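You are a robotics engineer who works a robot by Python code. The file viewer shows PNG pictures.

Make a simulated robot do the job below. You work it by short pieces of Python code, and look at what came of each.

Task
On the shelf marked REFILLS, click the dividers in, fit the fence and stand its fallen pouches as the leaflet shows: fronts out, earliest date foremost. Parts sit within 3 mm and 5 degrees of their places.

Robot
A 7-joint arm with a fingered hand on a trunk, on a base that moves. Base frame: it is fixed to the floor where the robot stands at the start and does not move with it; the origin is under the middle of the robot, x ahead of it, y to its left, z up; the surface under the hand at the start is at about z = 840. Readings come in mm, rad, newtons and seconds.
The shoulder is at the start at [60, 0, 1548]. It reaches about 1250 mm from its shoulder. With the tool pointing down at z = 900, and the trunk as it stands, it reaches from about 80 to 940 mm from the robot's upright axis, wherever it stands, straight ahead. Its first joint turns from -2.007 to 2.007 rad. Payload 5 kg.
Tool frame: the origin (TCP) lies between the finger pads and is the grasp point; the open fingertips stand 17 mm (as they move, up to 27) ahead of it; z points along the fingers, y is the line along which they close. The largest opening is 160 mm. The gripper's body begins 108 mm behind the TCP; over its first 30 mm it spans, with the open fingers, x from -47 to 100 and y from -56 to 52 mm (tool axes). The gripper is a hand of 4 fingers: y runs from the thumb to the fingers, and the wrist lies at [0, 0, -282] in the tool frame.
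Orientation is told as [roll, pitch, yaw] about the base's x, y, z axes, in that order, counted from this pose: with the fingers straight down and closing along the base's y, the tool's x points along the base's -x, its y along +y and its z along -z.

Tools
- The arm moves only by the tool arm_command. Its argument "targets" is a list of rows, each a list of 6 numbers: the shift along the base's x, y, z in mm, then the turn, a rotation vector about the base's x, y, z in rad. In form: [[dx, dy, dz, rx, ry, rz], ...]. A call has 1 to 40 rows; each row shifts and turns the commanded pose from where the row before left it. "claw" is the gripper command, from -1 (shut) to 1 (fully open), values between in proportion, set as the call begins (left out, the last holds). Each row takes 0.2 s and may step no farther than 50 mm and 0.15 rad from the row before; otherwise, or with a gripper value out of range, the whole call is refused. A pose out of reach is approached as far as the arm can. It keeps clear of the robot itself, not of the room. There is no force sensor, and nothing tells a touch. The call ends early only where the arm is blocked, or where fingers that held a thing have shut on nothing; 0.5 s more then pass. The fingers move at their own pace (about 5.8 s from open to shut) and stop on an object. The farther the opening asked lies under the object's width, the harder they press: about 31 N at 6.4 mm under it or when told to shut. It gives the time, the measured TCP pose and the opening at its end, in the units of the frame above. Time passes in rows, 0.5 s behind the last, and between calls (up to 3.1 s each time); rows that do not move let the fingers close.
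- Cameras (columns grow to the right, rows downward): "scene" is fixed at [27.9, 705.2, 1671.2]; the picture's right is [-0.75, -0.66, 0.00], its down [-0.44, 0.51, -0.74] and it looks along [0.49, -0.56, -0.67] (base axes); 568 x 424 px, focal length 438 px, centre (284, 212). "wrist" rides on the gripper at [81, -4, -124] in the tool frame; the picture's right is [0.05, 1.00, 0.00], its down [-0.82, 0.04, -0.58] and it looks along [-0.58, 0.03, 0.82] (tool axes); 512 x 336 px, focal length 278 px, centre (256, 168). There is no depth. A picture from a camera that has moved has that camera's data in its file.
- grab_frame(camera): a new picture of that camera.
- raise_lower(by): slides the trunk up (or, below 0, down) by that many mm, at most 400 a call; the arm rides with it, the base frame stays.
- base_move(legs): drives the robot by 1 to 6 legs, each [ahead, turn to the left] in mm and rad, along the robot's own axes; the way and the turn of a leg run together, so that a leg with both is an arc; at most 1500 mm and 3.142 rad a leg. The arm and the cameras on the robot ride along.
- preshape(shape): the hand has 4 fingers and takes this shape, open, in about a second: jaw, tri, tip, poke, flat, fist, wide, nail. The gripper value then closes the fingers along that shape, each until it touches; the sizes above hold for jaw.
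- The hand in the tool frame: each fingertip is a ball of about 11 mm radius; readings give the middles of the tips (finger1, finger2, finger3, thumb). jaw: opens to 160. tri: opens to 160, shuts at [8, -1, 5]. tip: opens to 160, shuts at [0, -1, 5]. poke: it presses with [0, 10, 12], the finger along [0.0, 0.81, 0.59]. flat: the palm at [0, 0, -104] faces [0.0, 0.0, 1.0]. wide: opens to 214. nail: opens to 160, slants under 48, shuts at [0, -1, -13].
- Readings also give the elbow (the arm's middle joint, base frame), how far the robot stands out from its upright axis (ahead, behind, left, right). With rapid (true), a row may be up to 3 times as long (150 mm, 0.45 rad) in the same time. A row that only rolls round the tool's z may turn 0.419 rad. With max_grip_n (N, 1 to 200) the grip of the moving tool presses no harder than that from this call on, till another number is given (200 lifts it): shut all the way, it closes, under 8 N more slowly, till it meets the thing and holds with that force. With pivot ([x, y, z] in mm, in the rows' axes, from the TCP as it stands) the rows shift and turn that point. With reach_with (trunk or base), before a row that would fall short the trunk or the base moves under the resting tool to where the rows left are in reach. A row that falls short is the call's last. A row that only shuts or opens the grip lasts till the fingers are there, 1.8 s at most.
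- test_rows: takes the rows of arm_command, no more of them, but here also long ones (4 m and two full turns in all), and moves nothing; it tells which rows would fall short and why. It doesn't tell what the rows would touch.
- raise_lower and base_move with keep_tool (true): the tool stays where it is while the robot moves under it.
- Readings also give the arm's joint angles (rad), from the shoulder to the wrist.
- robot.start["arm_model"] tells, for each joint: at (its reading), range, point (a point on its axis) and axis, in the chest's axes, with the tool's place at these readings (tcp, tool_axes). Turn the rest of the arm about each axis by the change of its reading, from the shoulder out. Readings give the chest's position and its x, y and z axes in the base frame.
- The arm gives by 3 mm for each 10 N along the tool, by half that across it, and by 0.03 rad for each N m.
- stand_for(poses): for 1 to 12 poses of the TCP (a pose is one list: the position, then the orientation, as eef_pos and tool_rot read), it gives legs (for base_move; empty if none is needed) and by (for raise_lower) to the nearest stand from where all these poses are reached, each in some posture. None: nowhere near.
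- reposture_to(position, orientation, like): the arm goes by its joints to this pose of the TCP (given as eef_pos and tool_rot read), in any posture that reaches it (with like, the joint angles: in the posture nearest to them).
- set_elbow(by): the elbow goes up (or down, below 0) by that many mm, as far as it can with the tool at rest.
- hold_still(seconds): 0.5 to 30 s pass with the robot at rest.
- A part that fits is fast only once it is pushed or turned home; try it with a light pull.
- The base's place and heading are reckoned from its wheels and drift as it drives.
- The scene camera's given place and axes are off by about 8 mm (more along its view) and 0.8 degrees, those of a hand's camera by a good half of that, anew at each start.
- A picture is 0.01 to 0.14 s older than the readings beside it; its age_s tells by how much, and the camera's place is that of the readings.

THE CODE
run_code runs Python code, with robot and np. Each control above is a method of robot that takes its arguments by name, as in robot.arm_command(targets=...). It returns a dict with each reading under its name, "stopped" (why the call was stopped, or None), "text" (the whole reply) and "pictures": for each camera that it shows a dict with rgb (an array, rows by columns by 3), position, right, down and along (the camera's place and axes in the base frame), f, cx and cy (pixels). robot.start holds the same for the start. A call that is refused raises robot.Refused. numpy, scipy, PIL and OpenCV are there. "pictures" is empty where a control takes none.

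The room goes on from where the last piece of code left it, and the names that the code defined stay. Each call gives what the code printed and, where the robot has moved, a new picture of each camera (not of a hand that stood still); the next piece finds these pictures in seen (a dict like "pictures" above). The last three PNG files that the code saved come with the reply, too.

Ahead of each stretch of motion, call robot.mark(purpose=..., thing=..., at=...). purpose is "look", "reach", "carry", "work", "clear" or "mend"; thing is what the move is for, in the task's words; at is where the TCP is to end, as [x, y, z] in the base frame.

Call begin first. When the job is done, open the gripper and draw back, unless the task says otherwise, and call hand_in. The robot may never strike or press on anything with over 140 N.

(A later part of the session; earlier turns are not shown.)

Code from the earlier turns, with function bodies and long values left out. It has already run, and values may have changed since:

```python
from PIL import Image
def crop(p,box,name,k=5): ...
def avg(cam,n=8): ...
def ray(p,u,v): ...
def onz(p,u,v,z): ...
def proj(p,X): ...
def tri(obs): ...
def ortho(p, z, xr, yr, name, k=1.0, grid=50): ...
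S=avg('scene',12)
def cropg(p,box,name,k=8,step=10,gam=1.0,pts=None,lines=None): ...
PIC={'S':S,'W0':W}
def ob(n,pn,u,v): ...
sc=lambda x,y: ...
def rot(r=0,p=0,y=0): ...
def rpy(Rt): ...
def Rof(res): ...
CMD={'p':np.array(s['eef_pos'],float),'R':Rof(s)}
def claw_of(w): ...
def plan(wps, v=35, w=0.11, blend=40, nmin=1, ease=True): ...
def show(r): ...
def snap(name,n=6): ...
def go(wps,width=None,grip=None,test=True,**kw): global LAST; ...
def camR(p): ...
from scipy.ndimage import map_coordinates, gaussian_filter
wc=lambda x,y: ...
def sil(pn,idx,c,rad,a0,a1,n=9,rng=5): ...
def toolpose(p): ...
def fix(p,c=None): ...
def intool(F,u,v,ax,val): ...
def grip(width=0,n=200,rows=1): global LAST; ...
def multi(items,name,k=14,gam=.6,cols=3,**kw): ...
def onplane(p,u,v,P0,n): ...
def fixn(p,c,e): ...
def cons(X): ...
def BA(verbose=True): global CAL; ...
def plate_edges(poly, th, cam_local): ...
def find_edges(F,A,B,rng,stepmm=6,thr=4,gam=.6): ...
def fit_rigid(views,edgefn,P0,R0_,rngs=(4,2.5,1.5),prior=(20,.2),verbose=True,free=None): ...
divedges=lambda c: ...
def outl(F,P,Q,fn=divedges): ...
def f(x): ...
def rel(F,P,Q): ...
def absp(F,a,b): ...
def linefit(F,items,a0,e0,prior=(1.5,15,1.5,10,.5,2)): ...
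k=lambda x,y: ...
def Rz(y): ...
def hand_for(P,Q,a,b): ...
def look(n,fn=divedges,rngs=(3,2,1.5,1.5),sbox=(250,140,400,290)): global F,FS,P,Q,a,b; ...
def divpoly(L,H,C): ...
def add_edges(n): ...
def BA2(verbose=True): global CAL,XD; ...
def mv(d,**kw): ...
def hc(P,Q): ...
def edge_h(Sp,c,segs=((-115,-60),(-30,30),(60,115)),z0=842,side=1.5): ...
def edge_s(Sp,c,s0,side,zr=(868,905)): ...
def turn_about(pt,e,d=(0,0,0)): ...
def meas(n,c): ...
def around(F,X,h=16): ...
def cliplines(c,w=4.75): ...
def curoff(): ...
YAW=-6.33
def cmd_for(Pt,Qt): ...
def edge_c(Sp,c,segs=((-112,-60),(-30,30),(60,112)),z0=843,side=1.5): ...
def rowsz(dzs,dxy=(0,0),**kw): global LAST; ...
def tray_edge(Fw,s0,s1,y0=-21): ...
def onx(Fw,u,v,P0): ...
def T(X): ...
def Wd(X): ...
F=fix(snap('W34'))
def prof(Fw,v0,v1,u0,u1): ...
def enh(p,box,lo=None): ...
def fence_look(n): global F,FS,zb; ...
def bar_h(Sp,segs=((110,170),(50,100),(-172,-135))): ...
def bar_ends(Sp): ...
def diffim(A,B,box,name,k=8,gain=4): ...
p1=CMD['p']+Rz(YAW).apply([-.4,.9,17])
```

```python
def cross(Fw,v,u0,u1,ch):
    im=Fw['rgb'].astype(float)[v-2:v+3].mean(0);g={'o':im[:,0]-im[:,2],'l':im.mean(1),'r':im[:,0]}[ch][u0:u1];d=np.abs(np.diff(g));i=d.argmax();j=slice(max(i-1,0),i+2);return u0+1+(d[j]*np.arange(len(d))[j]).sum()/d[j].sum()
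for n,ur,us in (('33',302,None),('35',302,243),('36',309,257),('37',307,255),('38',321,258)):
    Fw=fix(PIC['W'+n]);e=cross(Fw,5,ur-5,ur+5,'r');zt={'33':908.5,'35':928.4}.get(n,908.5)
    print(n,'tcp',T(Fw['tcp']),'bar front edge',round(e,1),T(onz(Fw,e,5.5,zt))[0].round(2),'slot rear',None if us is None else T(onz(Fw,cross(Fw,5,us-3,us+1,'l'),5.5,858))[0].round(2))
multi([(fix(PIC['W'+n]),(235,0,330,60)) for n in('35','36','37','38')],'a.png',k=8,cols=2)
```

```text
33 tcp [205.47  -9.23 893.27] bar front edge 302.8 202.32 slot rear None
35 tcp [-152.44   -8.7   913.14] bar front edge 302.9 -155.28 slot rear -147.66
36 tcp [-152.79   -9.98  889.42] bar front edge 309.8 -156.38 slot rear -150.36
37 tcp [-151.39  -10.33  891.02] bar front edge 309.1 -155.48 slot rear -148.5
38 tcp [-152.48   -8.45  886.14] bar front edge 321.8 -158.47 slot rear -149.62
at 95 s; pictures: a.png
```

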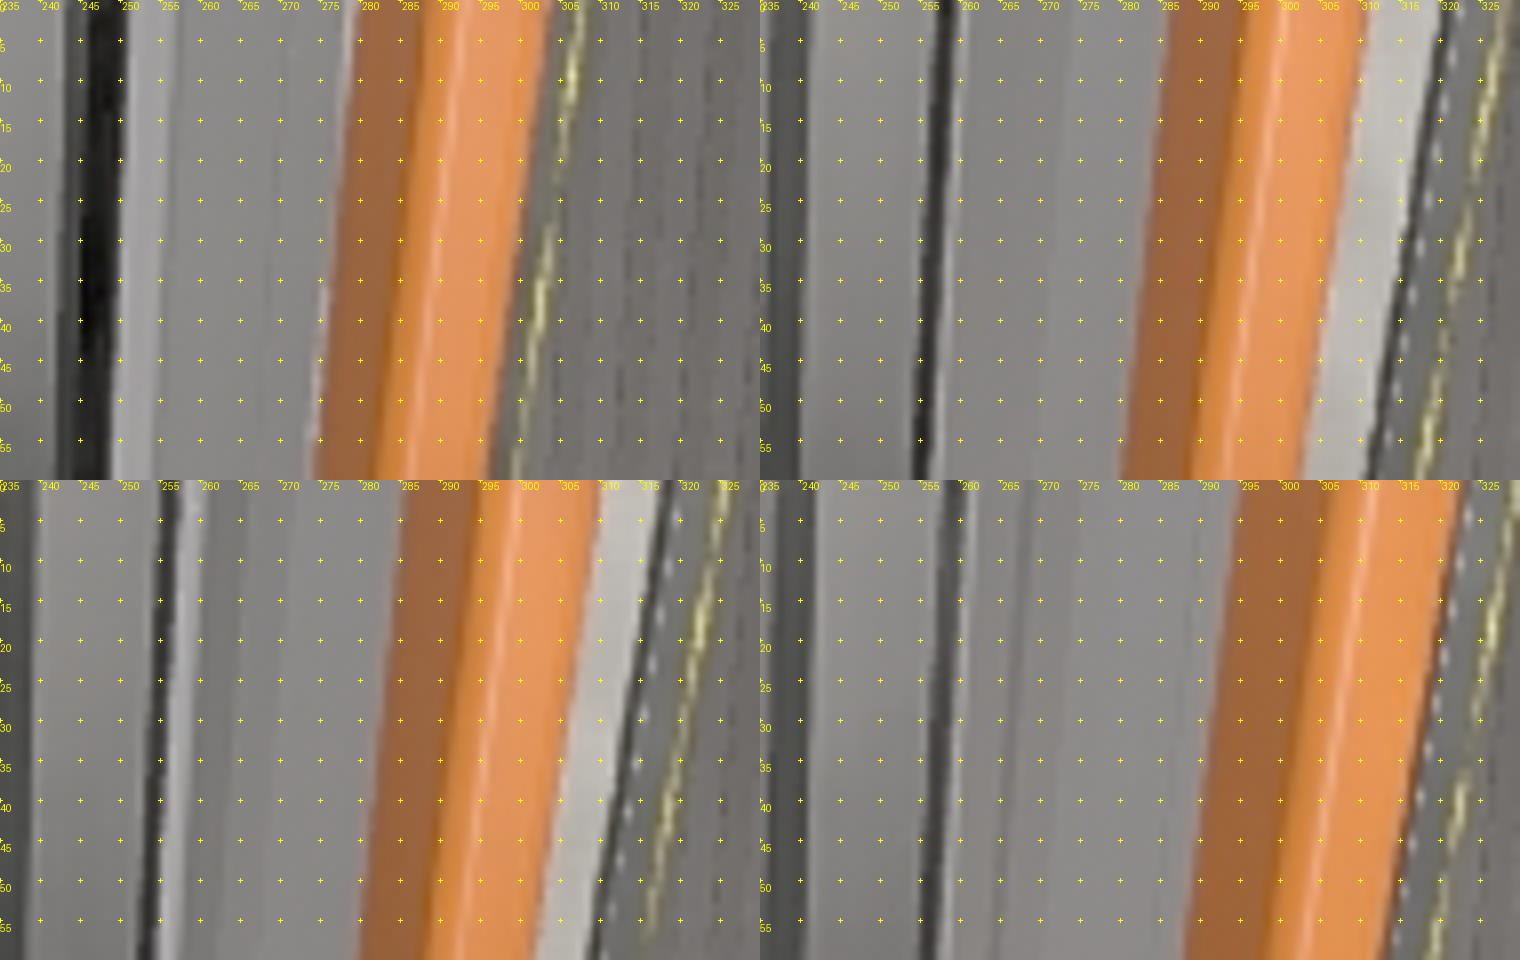

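```python
r=go([(np.r_[CMD['p'][:2],918],None)],v=9)
fence_look('39')
zb=F['tcp'][2]-45
print('bottom',[T(onz(F,cross(F,v,u-4,u+3,'l'),v+.5,zb))[:2] for v,u in((5,252),(121,247))],'bar',T(onz(F,cross(F,5,305,325,'r'),5.5,zb+65))[0])
multi([(F,(225,0,330,60)),(F,(215,240,275,300))],'a.png',k=9,cols=1)
```

```text
t 96.8 pos [343.3, -79.5, 916.3] rpy [11.    0.11 84.11] w 2.4 stop None
   cmd [342.39 -78.7  918.  ] [11.    0.   84.22] q [0.728, 1.41, 0.382, 2.243, -2.117, 0.565, -1.433] elbow [444.2, -321.8, 1589.6] chest [-0.1, 0.0, 1548.2]
[-152.24   -9.99  917.47] [-152.07   -9.01  916.3 ] [10.93  0.02 84.1 ]
2 226:75 227:71 228:51 229:51 230:49 231:71 232:101 233:96 234:95 235:95 236:95 237:95 238:95 239:95 240:95 241:95 242:96 243:102 244:57 245:30 246:33 247:37 248:38 249:42 250:13 251:8 252:27 253:118 254:122 255:119 256:119 257:127 258:106 259:84 260:87 261:88 262:88 263:89
118 226:69 227:68 228:32 229:28 230:43 231:132 232:118 233:115 234:114 235:114 236:114 237:112 238:112 239:113 240:123 241:42 242:39 243:57 244:60 245:37 246:21 247:42 248:132 249:122 250:121 251:123 252:94 253:89 254:102 255:101
222 226:119 227:115 228:39 229:45 230:150 231:149 232:143 233:142 234:140 235:139 236:141 237:151 238:42 239:42 240:69 241:36 242:30 243:115 244:124 245:122 246:106 247:103 248:105 249:105 250:105 251:106
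bottom [array([-150.73,  -72.35]), array([-150.92,   -9.11])] bar -160.05288409096343
at 97 s; pictures: scene, wrist, b.png, a.png
```

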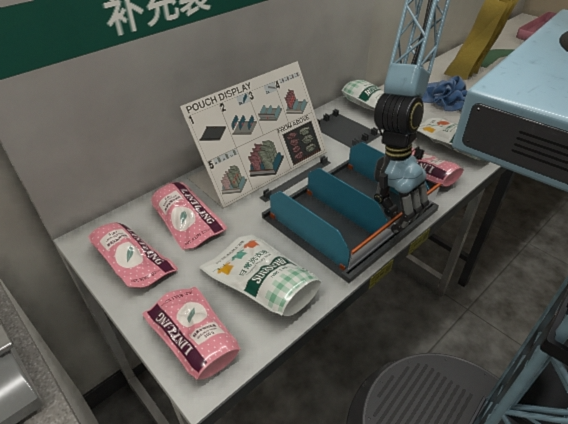

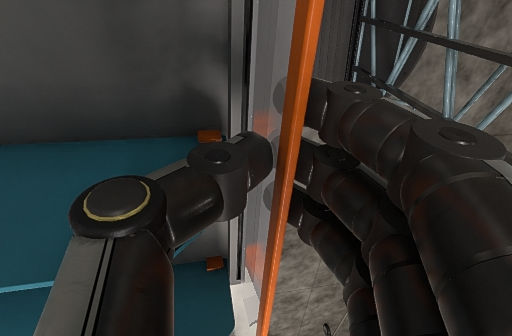

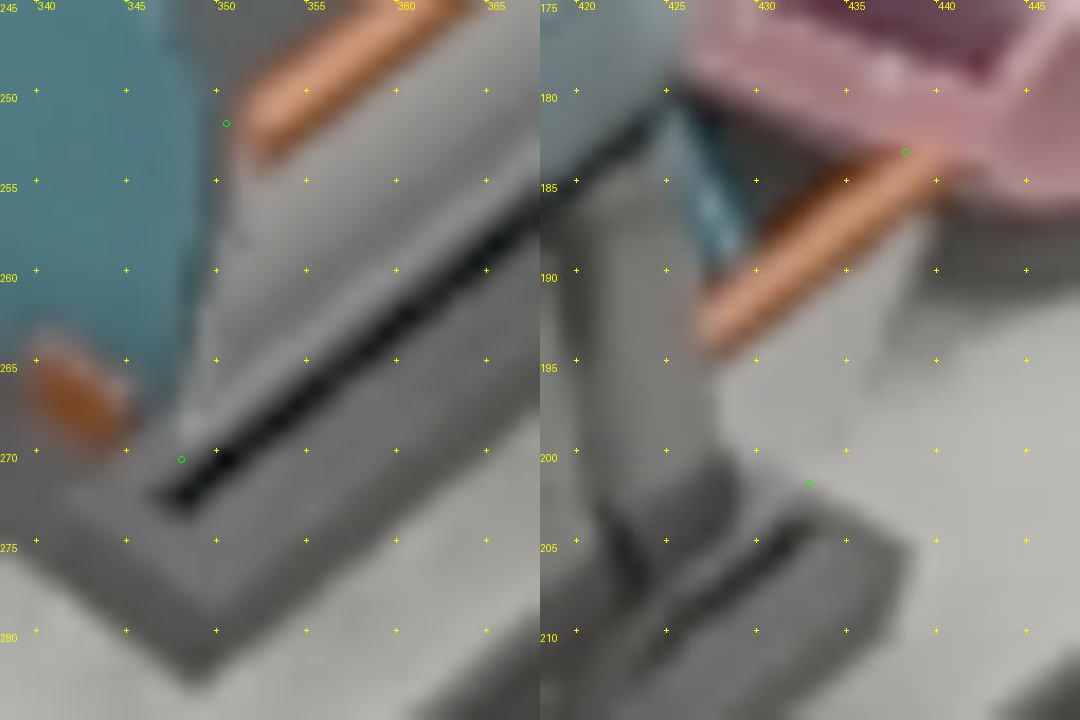

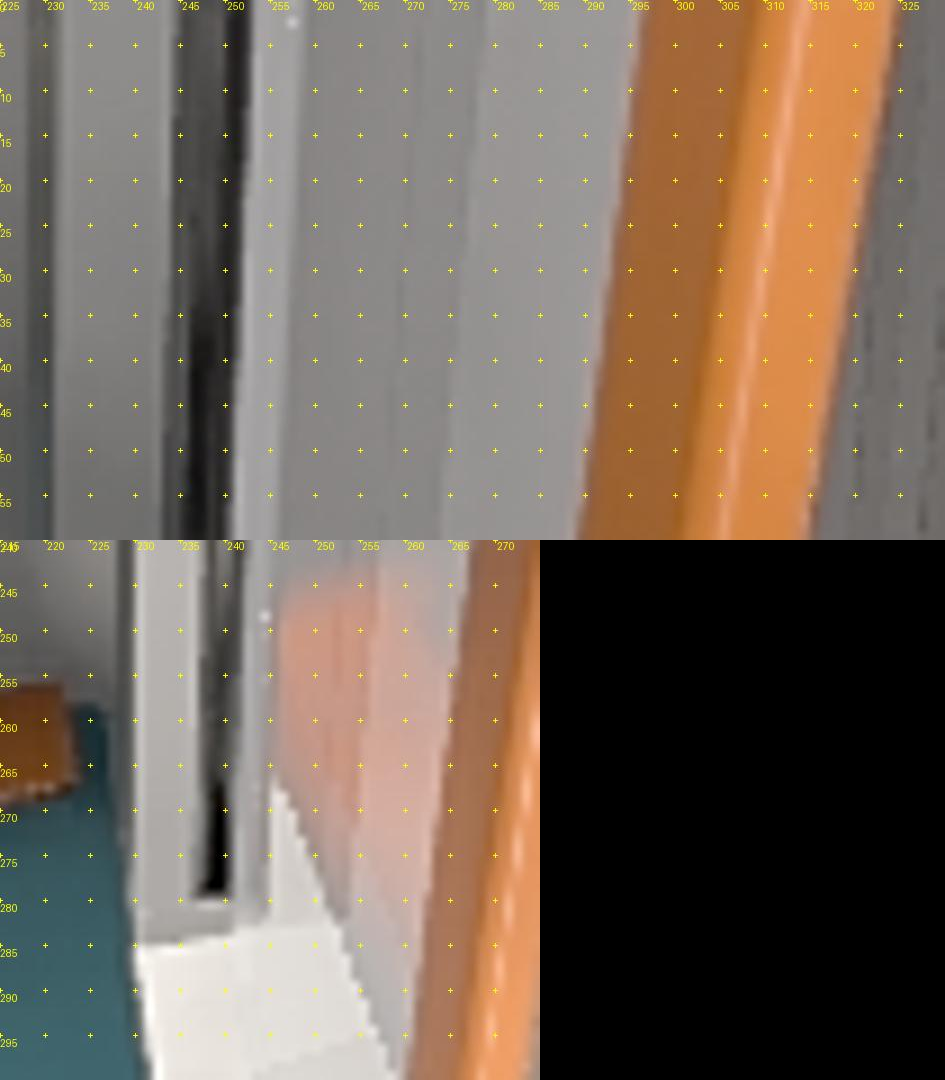

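```python
print(T(onz(F,cross(F,5,241,246,'l'),5.5,859.3)),T(onz(F,238,225.5,859.3)))
p1,q1=turn_about(Wd([-152.1,-9,zb]),(0,5,0),(0,.3,-9))
p2=p1+[0,0,-20-9.5]
r=go([(p1,q1),(p2,q1)],v=4,w=.03,blend=0)
fence_look('40');print(bar_h(PIC['S36']),bar_h(PIC['S40']),bar_ends(PIC['S40']))
diffim(PIC['S36'],PIC['S40'],(330,170,450,290),'c.png')
```

```text
[-148.6   -71.09  859.3 ] [-148.89   97.43  859.3 ]
t 99.3 pos [345.6, -80.0, 887.1] rpy [15.76  0.29 84.11] w 2.2 stop None
   cmd [346.37 -78.83 879.41] [16.   -0.05 84.22] q [0.632, 1.44, 0.323, 2.133, -1.888, 0.466, -1.604] elbow [472.4, -283.1, 1572.6] chest [-0.7, -0.4, 1548.7]
[-147.6    -9.    887.78] [-149.73   -9.25  887.1 ] [15.93  0.13 84.07]
2 226:86 227:85 228:84 229:83 230:81 231:78 232:77 233:76 234:74 235:29 236:33 237:36 238:37 239:37 240:39 241:39 242:41 243:96 244:91 245:90 246:90 247:89 248:88 249:87 250:87 251:86 252:86 253:85 254:84 255:84 256:86 257:93 258:38 259:26 260:75 261:91 262:85 263:85
118 226:52 227:56 228:59 229:62 230:64 231:67 232:70 233:40 234:24 235:27 236:28 237:28 238:30 239:28 240:40 241:42 242:43 243:42 244:41 245:41 246:41 247:42 248:43 249:42 250:42 251:44 252:16 253:43 254:98 255:87
222 226:20 227:20 228:20 229:20 230:21 231:22 232:22 233:22 234:23 235:23 236:24 237:24 238:24 239:26 240:26 241:27 242:27 243:28 244:28 245:29 246:29 247:30 248:30 249:31 250:32 251:32
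[907.01, 906.34, 906.8] [906.81, 905.72, 906.21] [181.6, -185.9, 181.5, -185.4]
at 99 s; pictures: scene, wrist, a.png, b.png, c.png
```

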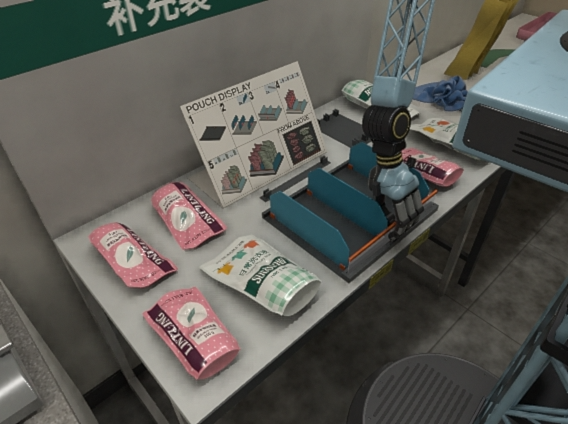

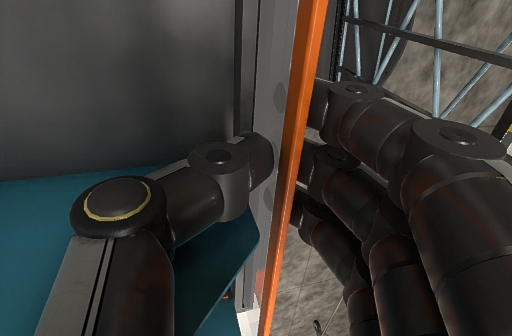

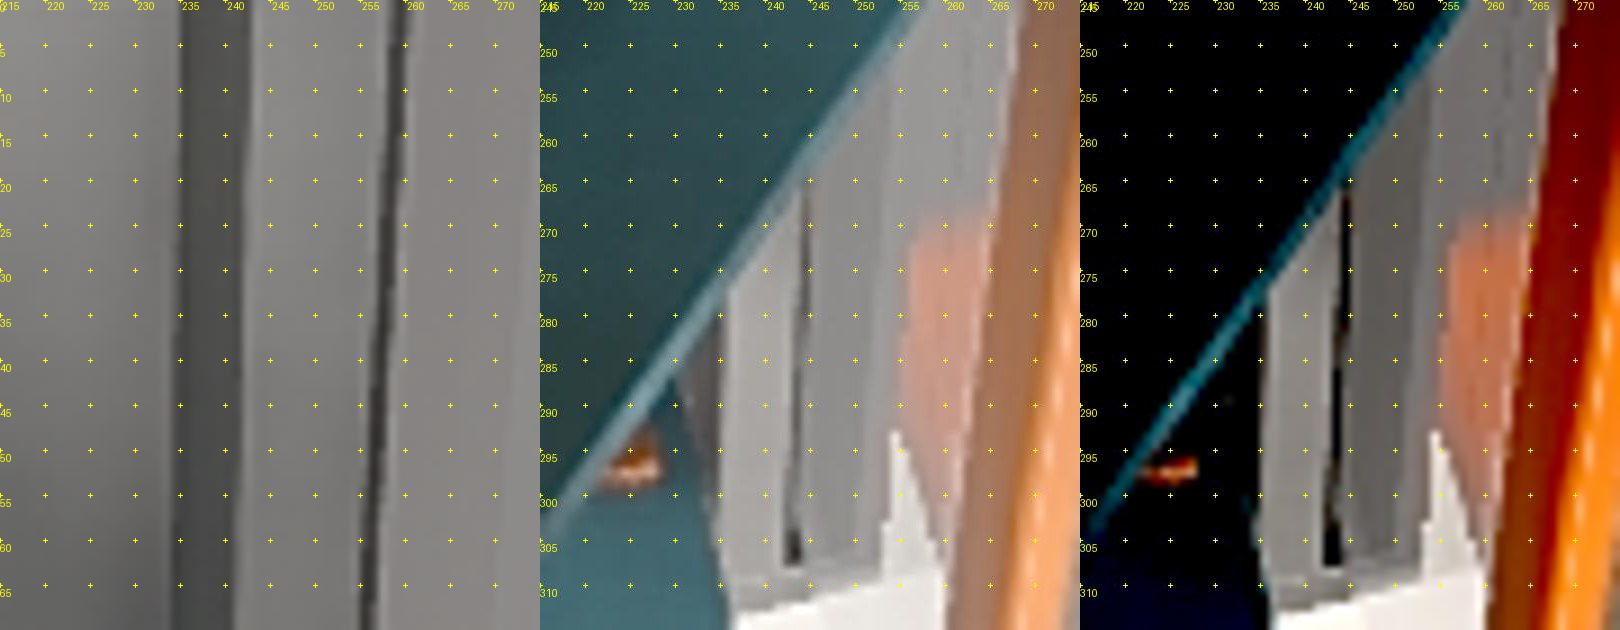

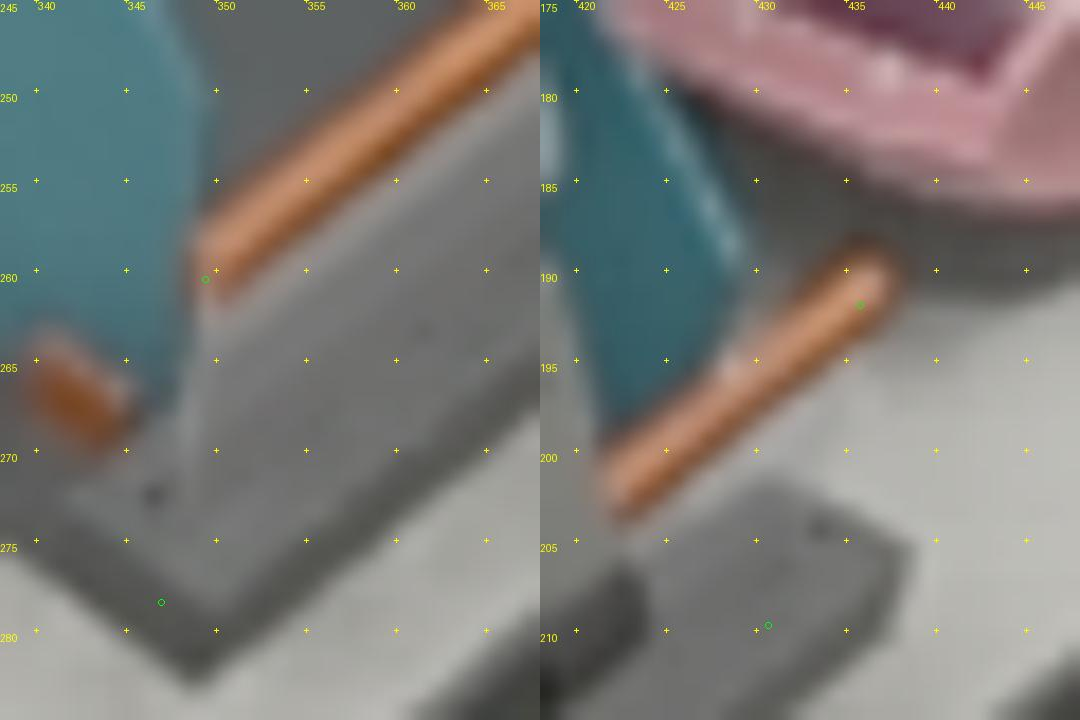

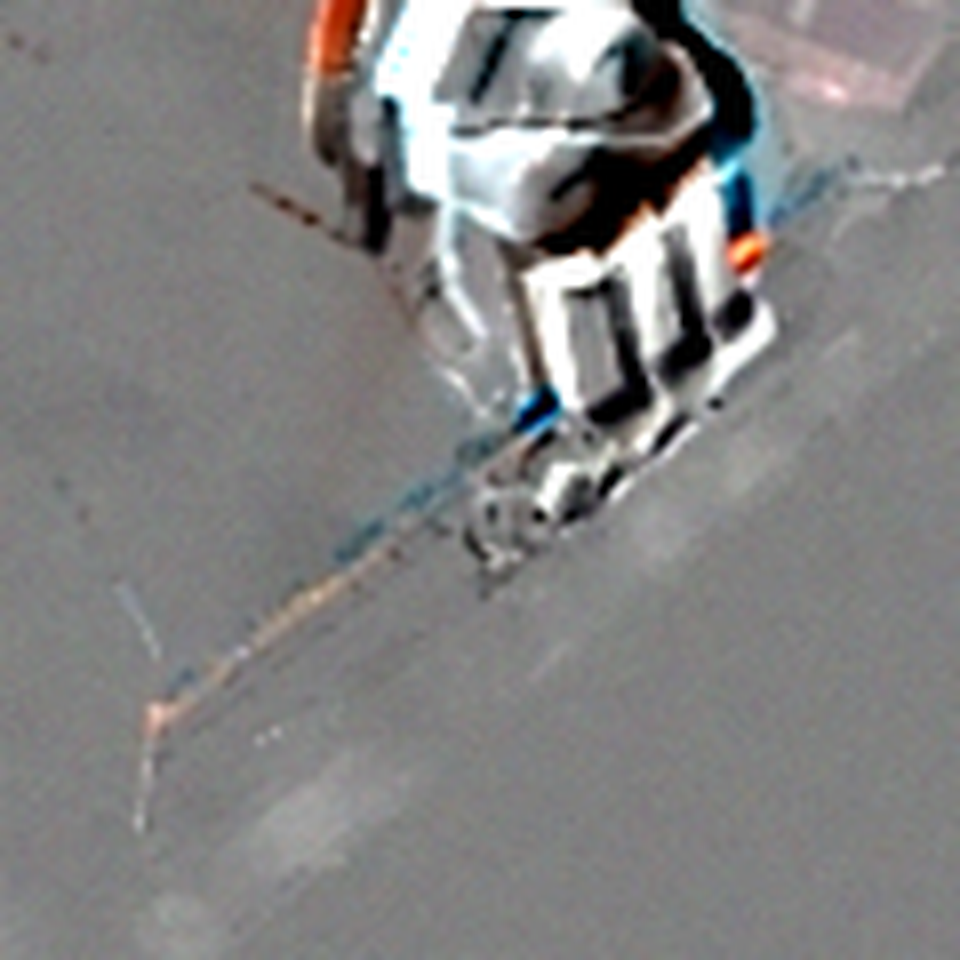

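```python
robot.mark(purpose='clear',thing='fence',at=[346,-79,1000])
r=rowsz([3,2.5,1.2])
PIC['S41']=avg('scene',4);print(bar_h(PIC['S41']),bar_ends(PIC['S41']))
r=grip(24)
PIC['S42']=avg('scene',4);print(bar_h(PIC['S42']),bar_ends(PIC['S42']))
diffim(PIC['S40'],PIC['S41'],(330,170,450,290),'a.png',k=6);diffim(PIC['S40'],PIC['S42'],(330,170,450,290),'b.png',k=6)
cropg(fix(S),(80,170,330,390),'c.png',6,gam=.8)
```

```text
t 100.3 pos [346.7, -78.4, 886.5] rpy [15.76  0.29 84.11] w 2.1 stop None
   cmd [346.37 -78.83 886.11] [16.   -0.05 84.22] q [0.63, 1.436, 0.323, 2.136, -1.89, 0.466, -1.599] elbow [472.8, -286.6, 1572.9] chest [-0.7, -1.0, 1547.6]
[907.56, 906.33, 906.81] [182.3, -184.2, 182.6, -184.4]
t 101.8 pos [346.9, -78.3, 884.4] rpy [15.64  0.17 84.11] w 24.7 stop None
   cmd [346.37 -78.83 886.11] [16.   -0.05 84.22] q [0.632, 1.442, 0.325, 2.135, -1.897, 0.468, -1.593] elbow [470.4, -281.8, 1574.1] chest [-0.4, -0.9, 1547.7]
[[29.9, 23.2, 6.8], [0.4, 23.7, 5.8], [-30.0, 22.3, 6.5], [0.4, -24.0, 3.8]]
[907.99, 906.88, 907.29] [181.7, -184.0, 182.3, -184.3]
at 102 s; pictures: scene, wrist, a.png, b.png, c.png
```

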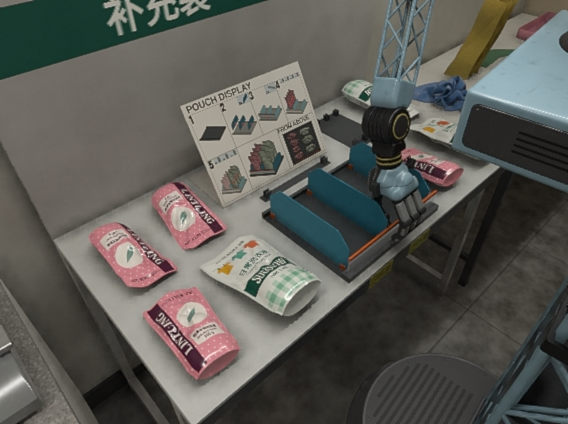

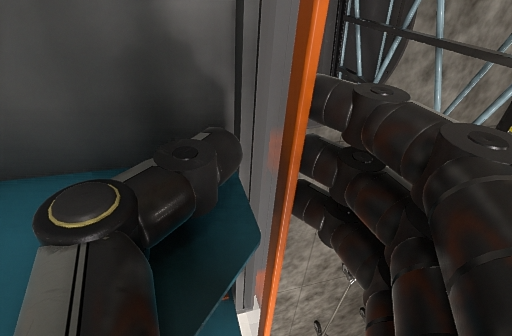

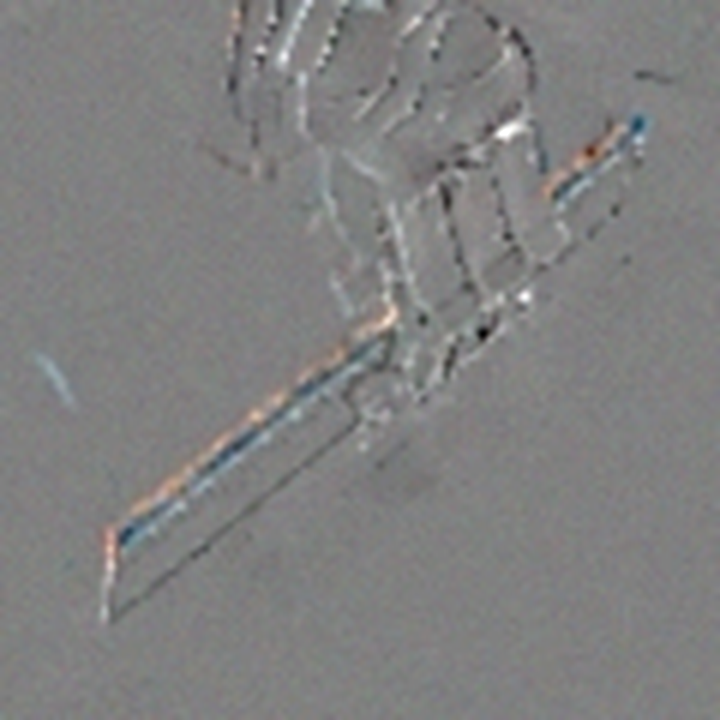

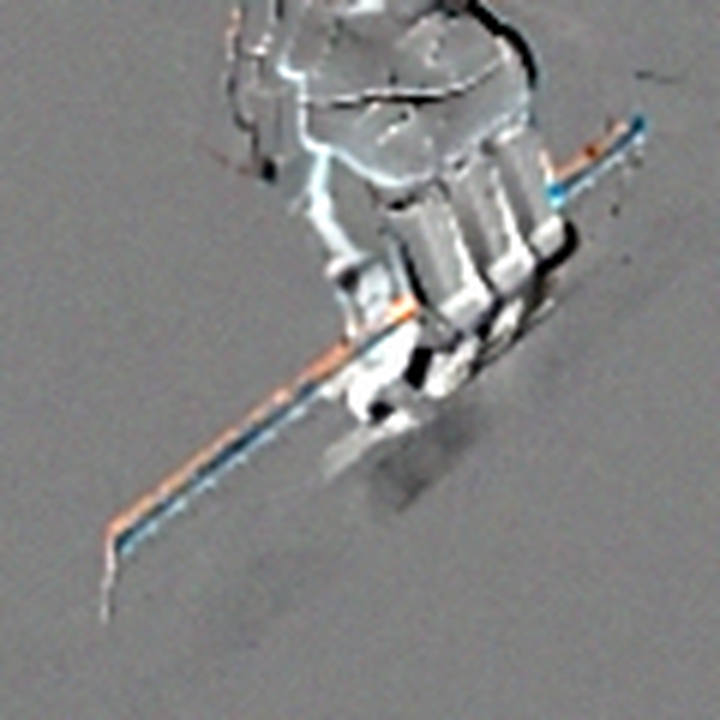

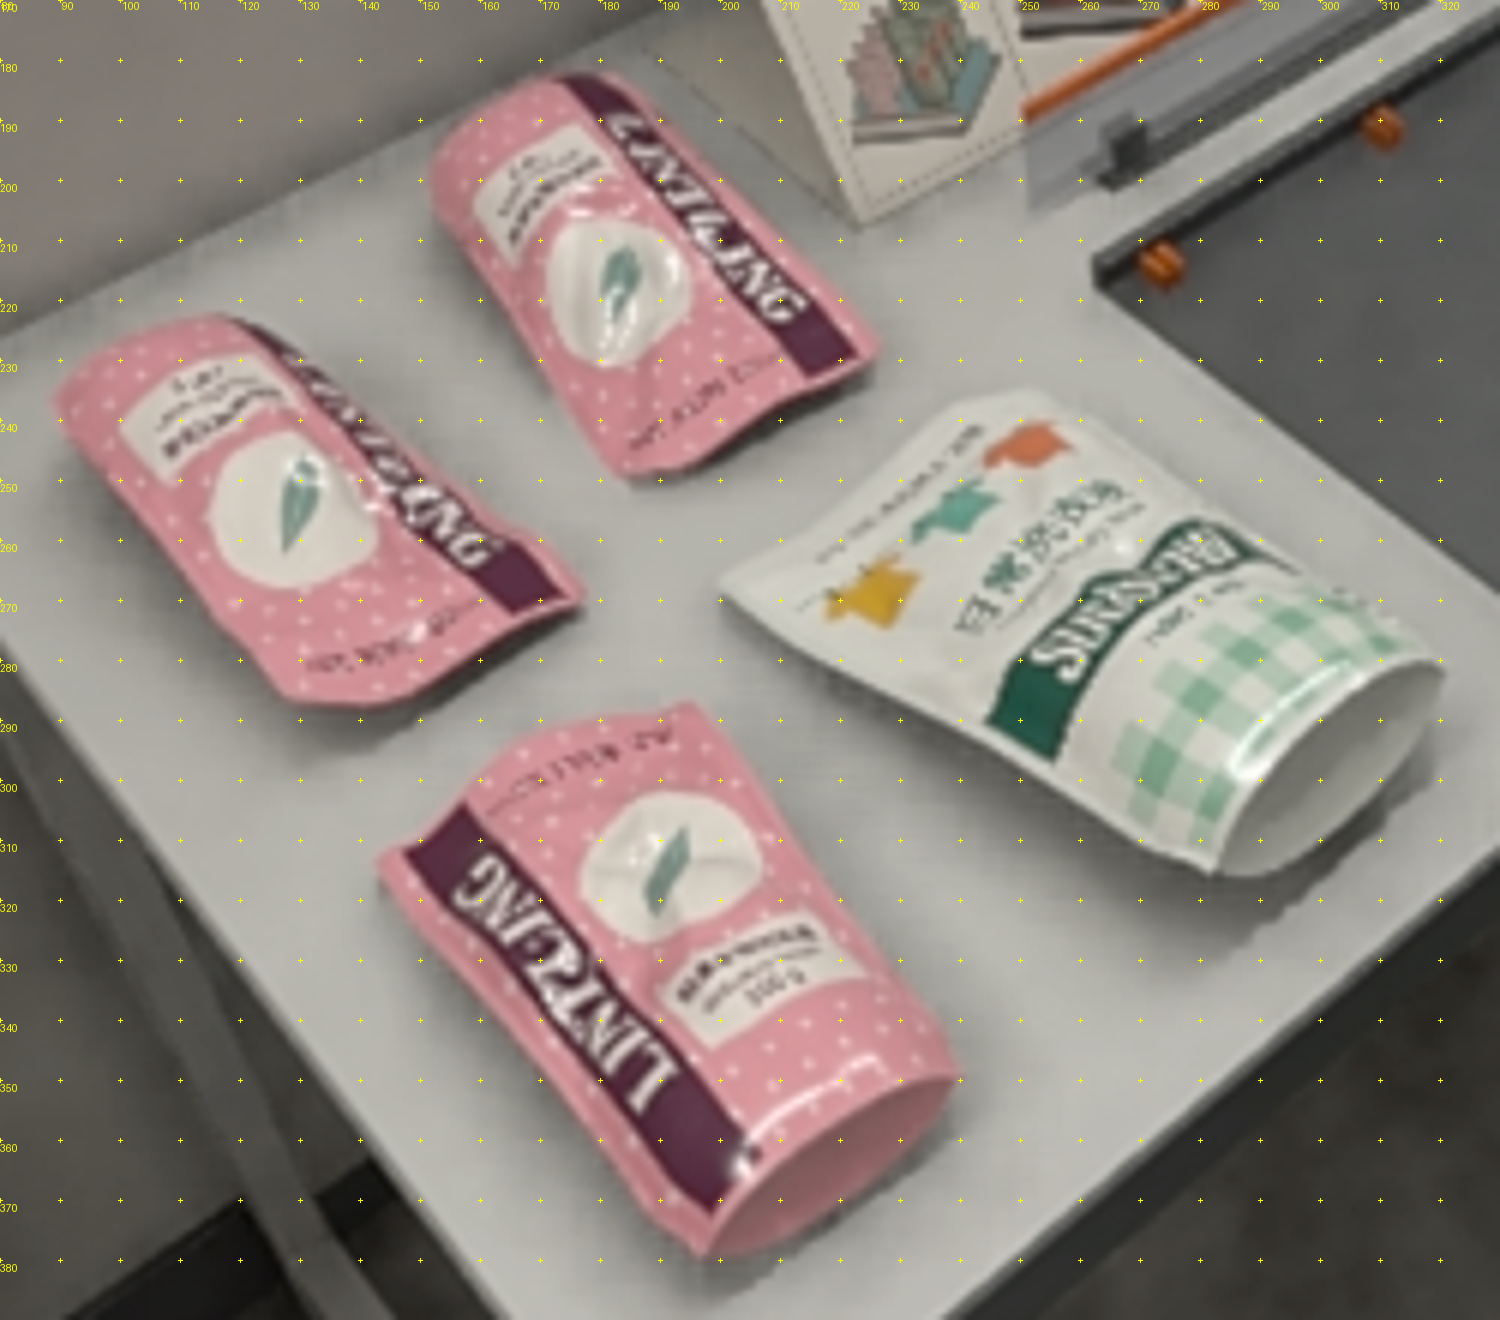

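```python
r=go([(CMD['p']+[0,0,45],None)],v=25,width=40,ease=False)
robot.mark(purpose='look',thing='dates on the left pouches',at=[590,320,1030])
r=go([(CMD['p']+[0,0,90],None),((590,320,1030),rot(0,0,YAW))],width=160,v=35,w=.12,blend=40)
F=fix(snap('W43'));PIC['S43']=avg('scene',4);print(bar_h(PIC['S43']),bar_ends(PIC['S43']))
Image.fromarray(F['rgb']).resize((1536,1008),Image.LANCZOS).save('a.png')
```

```text
t 102.6 pos [345.2, -77.4, 931.8] rpy [15.64  0.29 84.34] w 39.6 stop None
   cmd [346.37 -78.83 931.11] [16.   -0.05 84.22] q [0.641, 1.351, 0.346, 2.217, -1.857, 0.469, -1.609] elbow [463.6, -284.2, 1615.5] chest [-1.2, 0.9, 1549.9]
t 106.8 pos [588.9, 316.5, 1028.5] rpy [-0.11  0.06 -6.42] w 159.7 stop None
   cmd [ 590.  320. 1030.] [ 0.    0.   -6.33] q [0.073, 1.325, 0.787, 1.812, -1.464, 0.764, 0.133] elbow [550.1, -8.0, 1642.6] chest [-0.1, 0.2, 1547.8]
[907.88, 907.26, 907.01] [181.9, -182.7, 183.7, -183.4]
at 107 s; pictures: scene, wrist, a.png
```

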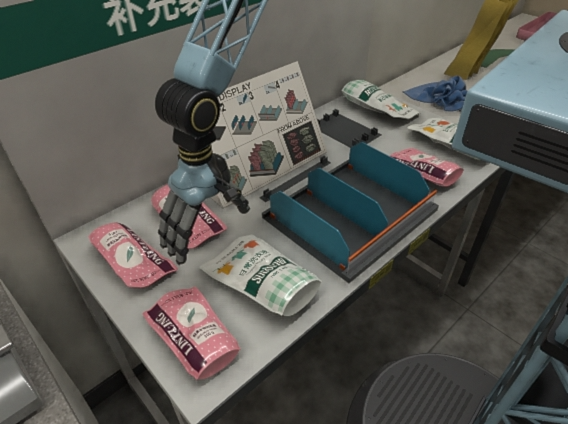

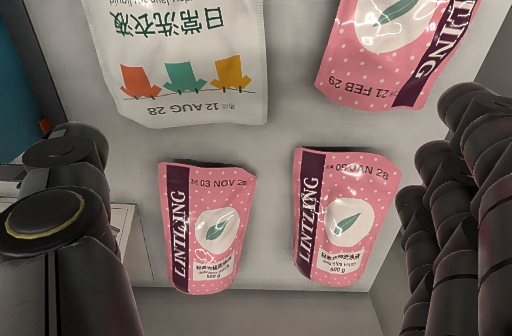

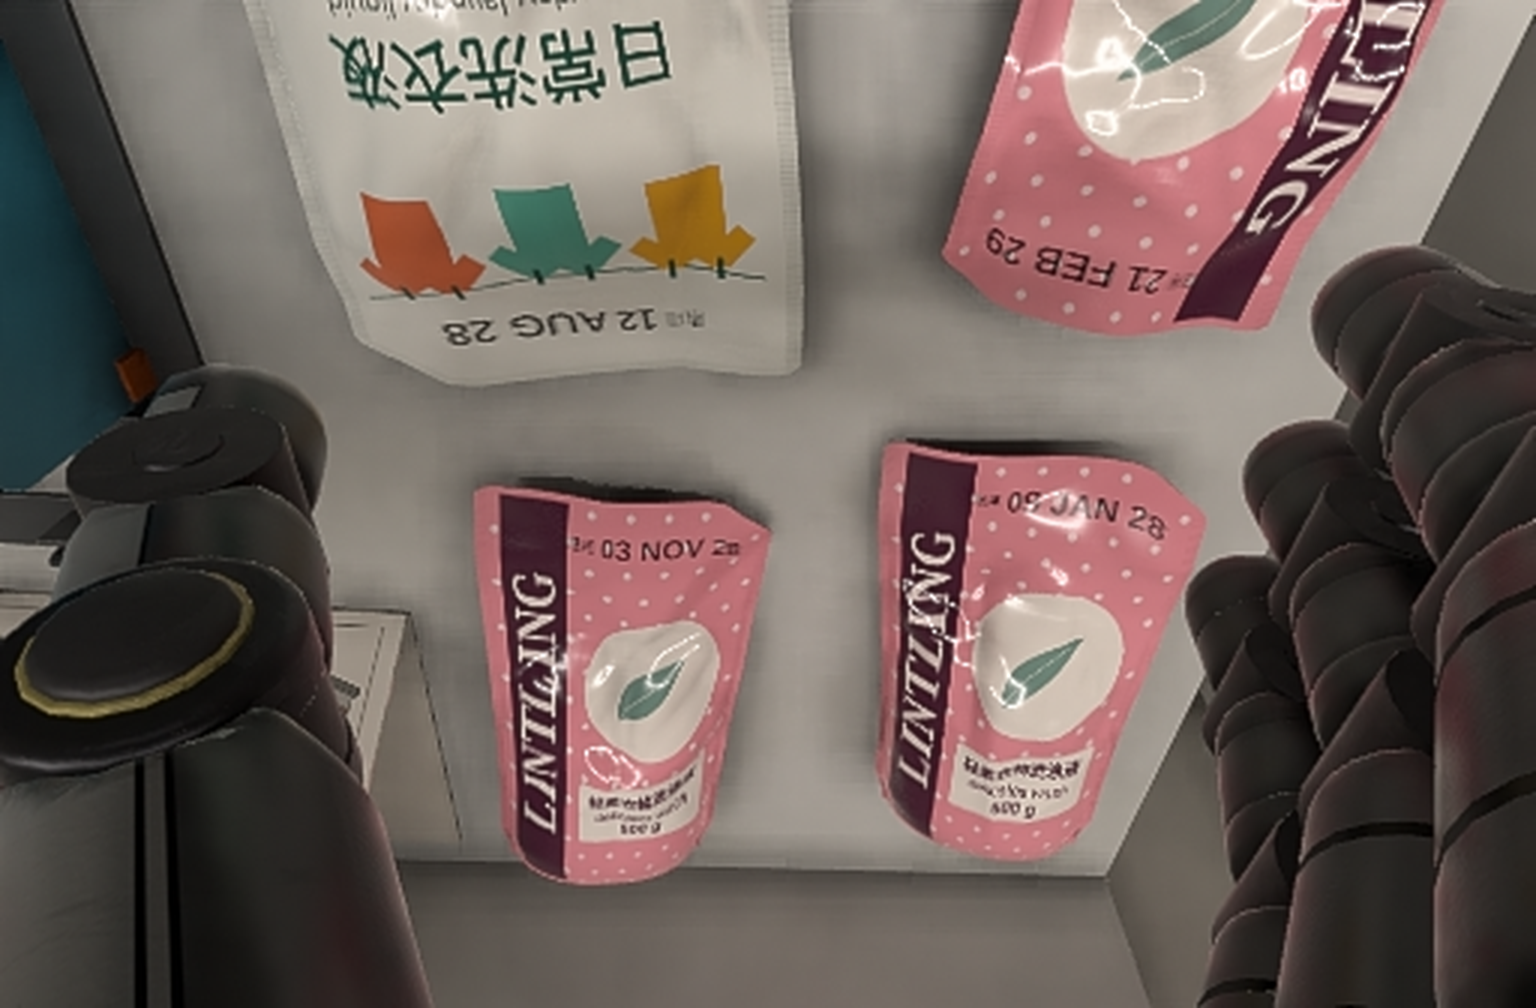

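```python
F=fix(snap('W43',16));FS=fix(S)
im=Image.new('RGB',(1400,900))
for j,(box,rt) in enumerate((((185,172,255,195),0),((325,160,395,183),0),((325,72,395,100),180),((143,98,230,118),180))):
    im.paste(Image.fromarray(F['rgb']).crop(box).rotate(rt).resize((700,int(700*(box[3]-box[1])/(box[2]-box[0]))),Image.LANCZOS),((j%2)*700,(j//2)*250))
im.paste(Image.fromarray(F['rgb']).crop((232,176,252,190)).resize((500,350),Image.BICUBIC),(0,540));im.save('a.png')
cropg(F,(300,0,500,125),'b.png',7,gam=.7)
sc=lambda x,y:(80+x/6,170+y/6);w3=lambda x,y:(x/3,y/3)
for n,s_,w_ in (('FL top left',(376,862),(1268,328)),('FL cut low',(694,701),(942,256)),('FL purple L',(403,850),(1238,318)),('FL purple R',(463,803),(1175,320)),('FL leaf',(688,828),(1120,78)),
 ('RI top',(878,355),(480,487)),('RI cut low',(620,482),(771,528)),('RO top',(583,605),(893,443)),('RO cut low',(284,695),(1205,512)),('W top',(718,582),(797,375)),('W cut low',(1038,390),(355,340)),('W cut top',(955,400),(452,384))):
    X,e=tri([(FS,*sc(*s_)),(F,*w3(*w_))]);print(n,X,e)
print('wall',onz(F,*w3(1108,877),840),onz(F,*w3(400,860),840),T(onz(F,*w3(1108,877),840)))
```

```text
FL top left [647.43 494.74 853.34] [array([ 0., -0.]), array([-0., -0.])]
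FL cut low [610.52 371.17 858.6 ] [array([-0., -0.]), array([-0. , -0.1])]
FL purple L [644.61 484.31 851.23] [array([0.3, 0.2]), array([0.3, 0.8])]
FL purple R [641.24 458.3  856.38] [array([0.2, 0.1]), array([0.2, 0.5])]
FL leaf [556.36 417.31 873.93] [array([0.2, 0. ]), array([0.2, 0.4])]
RI top [703.81 182.62 845.84] [array([0.5, 0. ]), array([0.9, 0.7])]
RI cut low [739.75 304.56 837.63] [array([0.2, 0.2]), array([0.1, 0.5])]
RO top [697.79 359.16 837.84] [array([0.1, 0.1]), array([0.1, 0.3])]
RO cut low [716.81 478.37 876.53] [array([0.7, 0.8]), array([0.4, 2. ])]
W top [658.   319.39 847.22] [array([-0., -0.]), array([-0.1, -0.1])]
W cut low [631.57 154.93 849.87] [array([ 0.3, -0.2]), array([0.8, 0.1])]
W cut top [646.86 190.47 860.81] [array([ 0.2, -0. ]), array([0.4, 0.2])]
wall [1033.3   505.58  840.  ] [981.06  55.86 840.  ] [469.22 648.58 840.  ]
at 107 s; pictures: a.png, b.png
```

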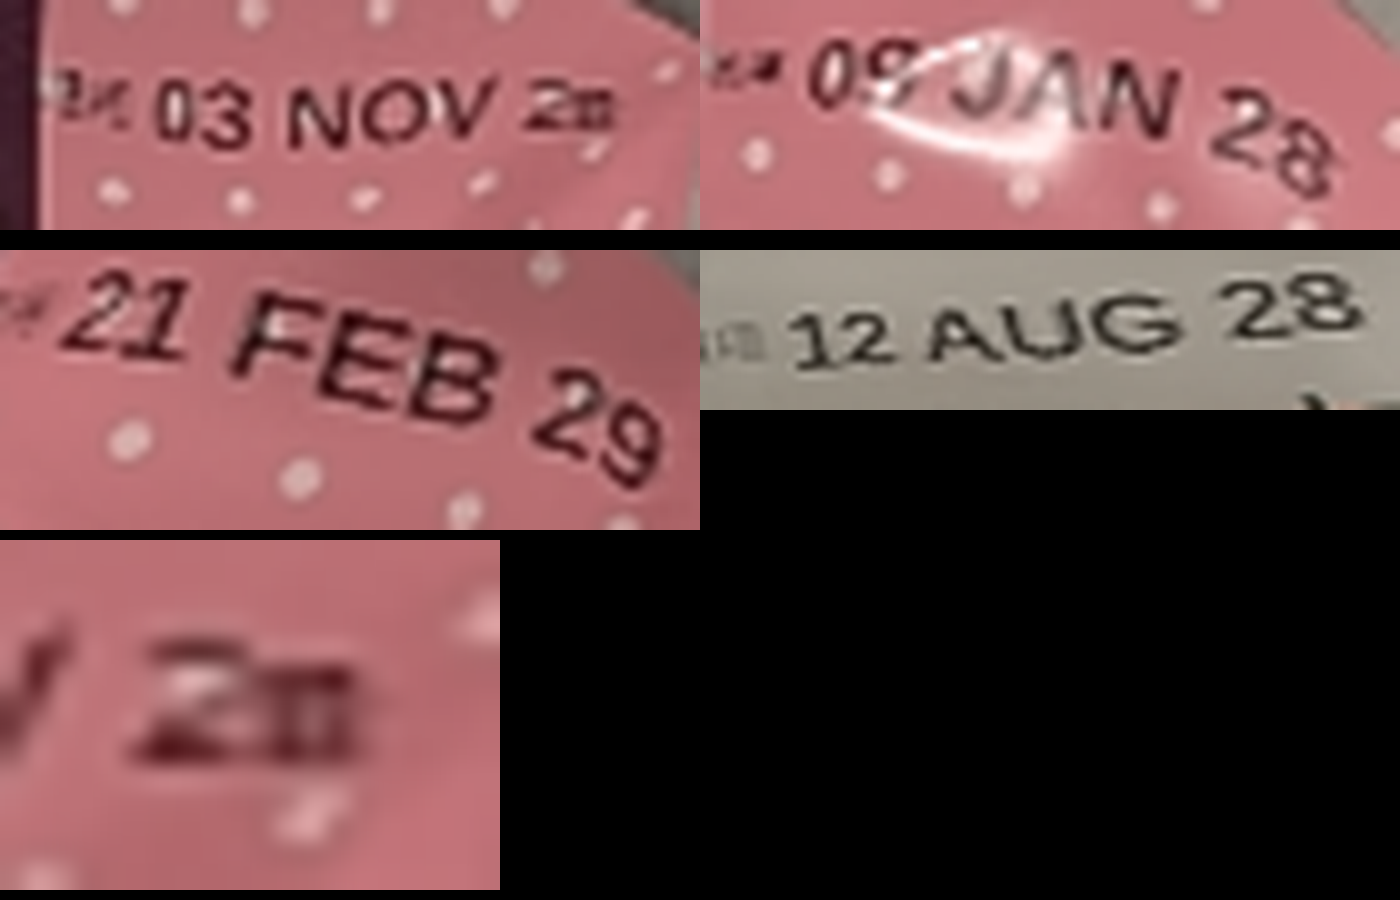

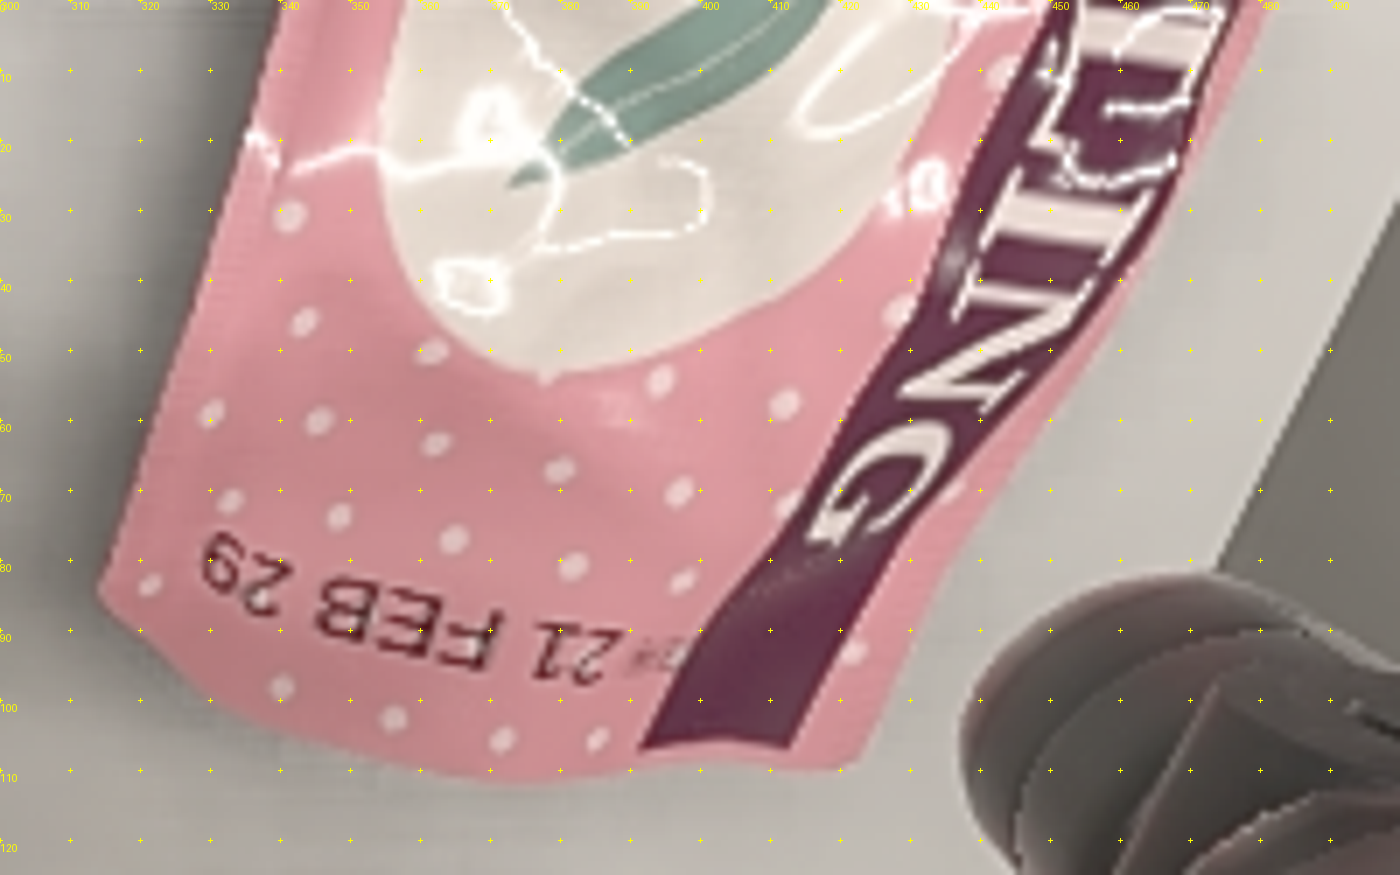

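```python
robot.mark(purpose='reach',thing='pink pouch 21 FEB 29',at=[585,437,866])
r=go([((530,440,985),rot(0,0,YAW))],v=30)
F44=fix(snap('W44',12))
cropg(F44,(0,0,512,336),'a.png',3,step=20,gam=.8)
u,v=proj(F44,[745,290,850]).round().astype(int);crop(F44,(u-45,v-15,u+15,v+15),'b.png',14)
```

```text
t 108.7 pos [529.4, 438.5, 983.4] rpy [-0.23  0.06 -6.42] w 159.7 stop None
   cmd [530. 440. 985.] [ 0.    0.   -6.33] q [-0.157, 1.431, 0.796, 1.688, -1.489, 0.792, 0.295] elbow [548.6, 110.0, 1589.0] chest [-0.6, 0.5, 1548.4]
at 109 s; pictures: scene, wrist, a.png, b.png
```

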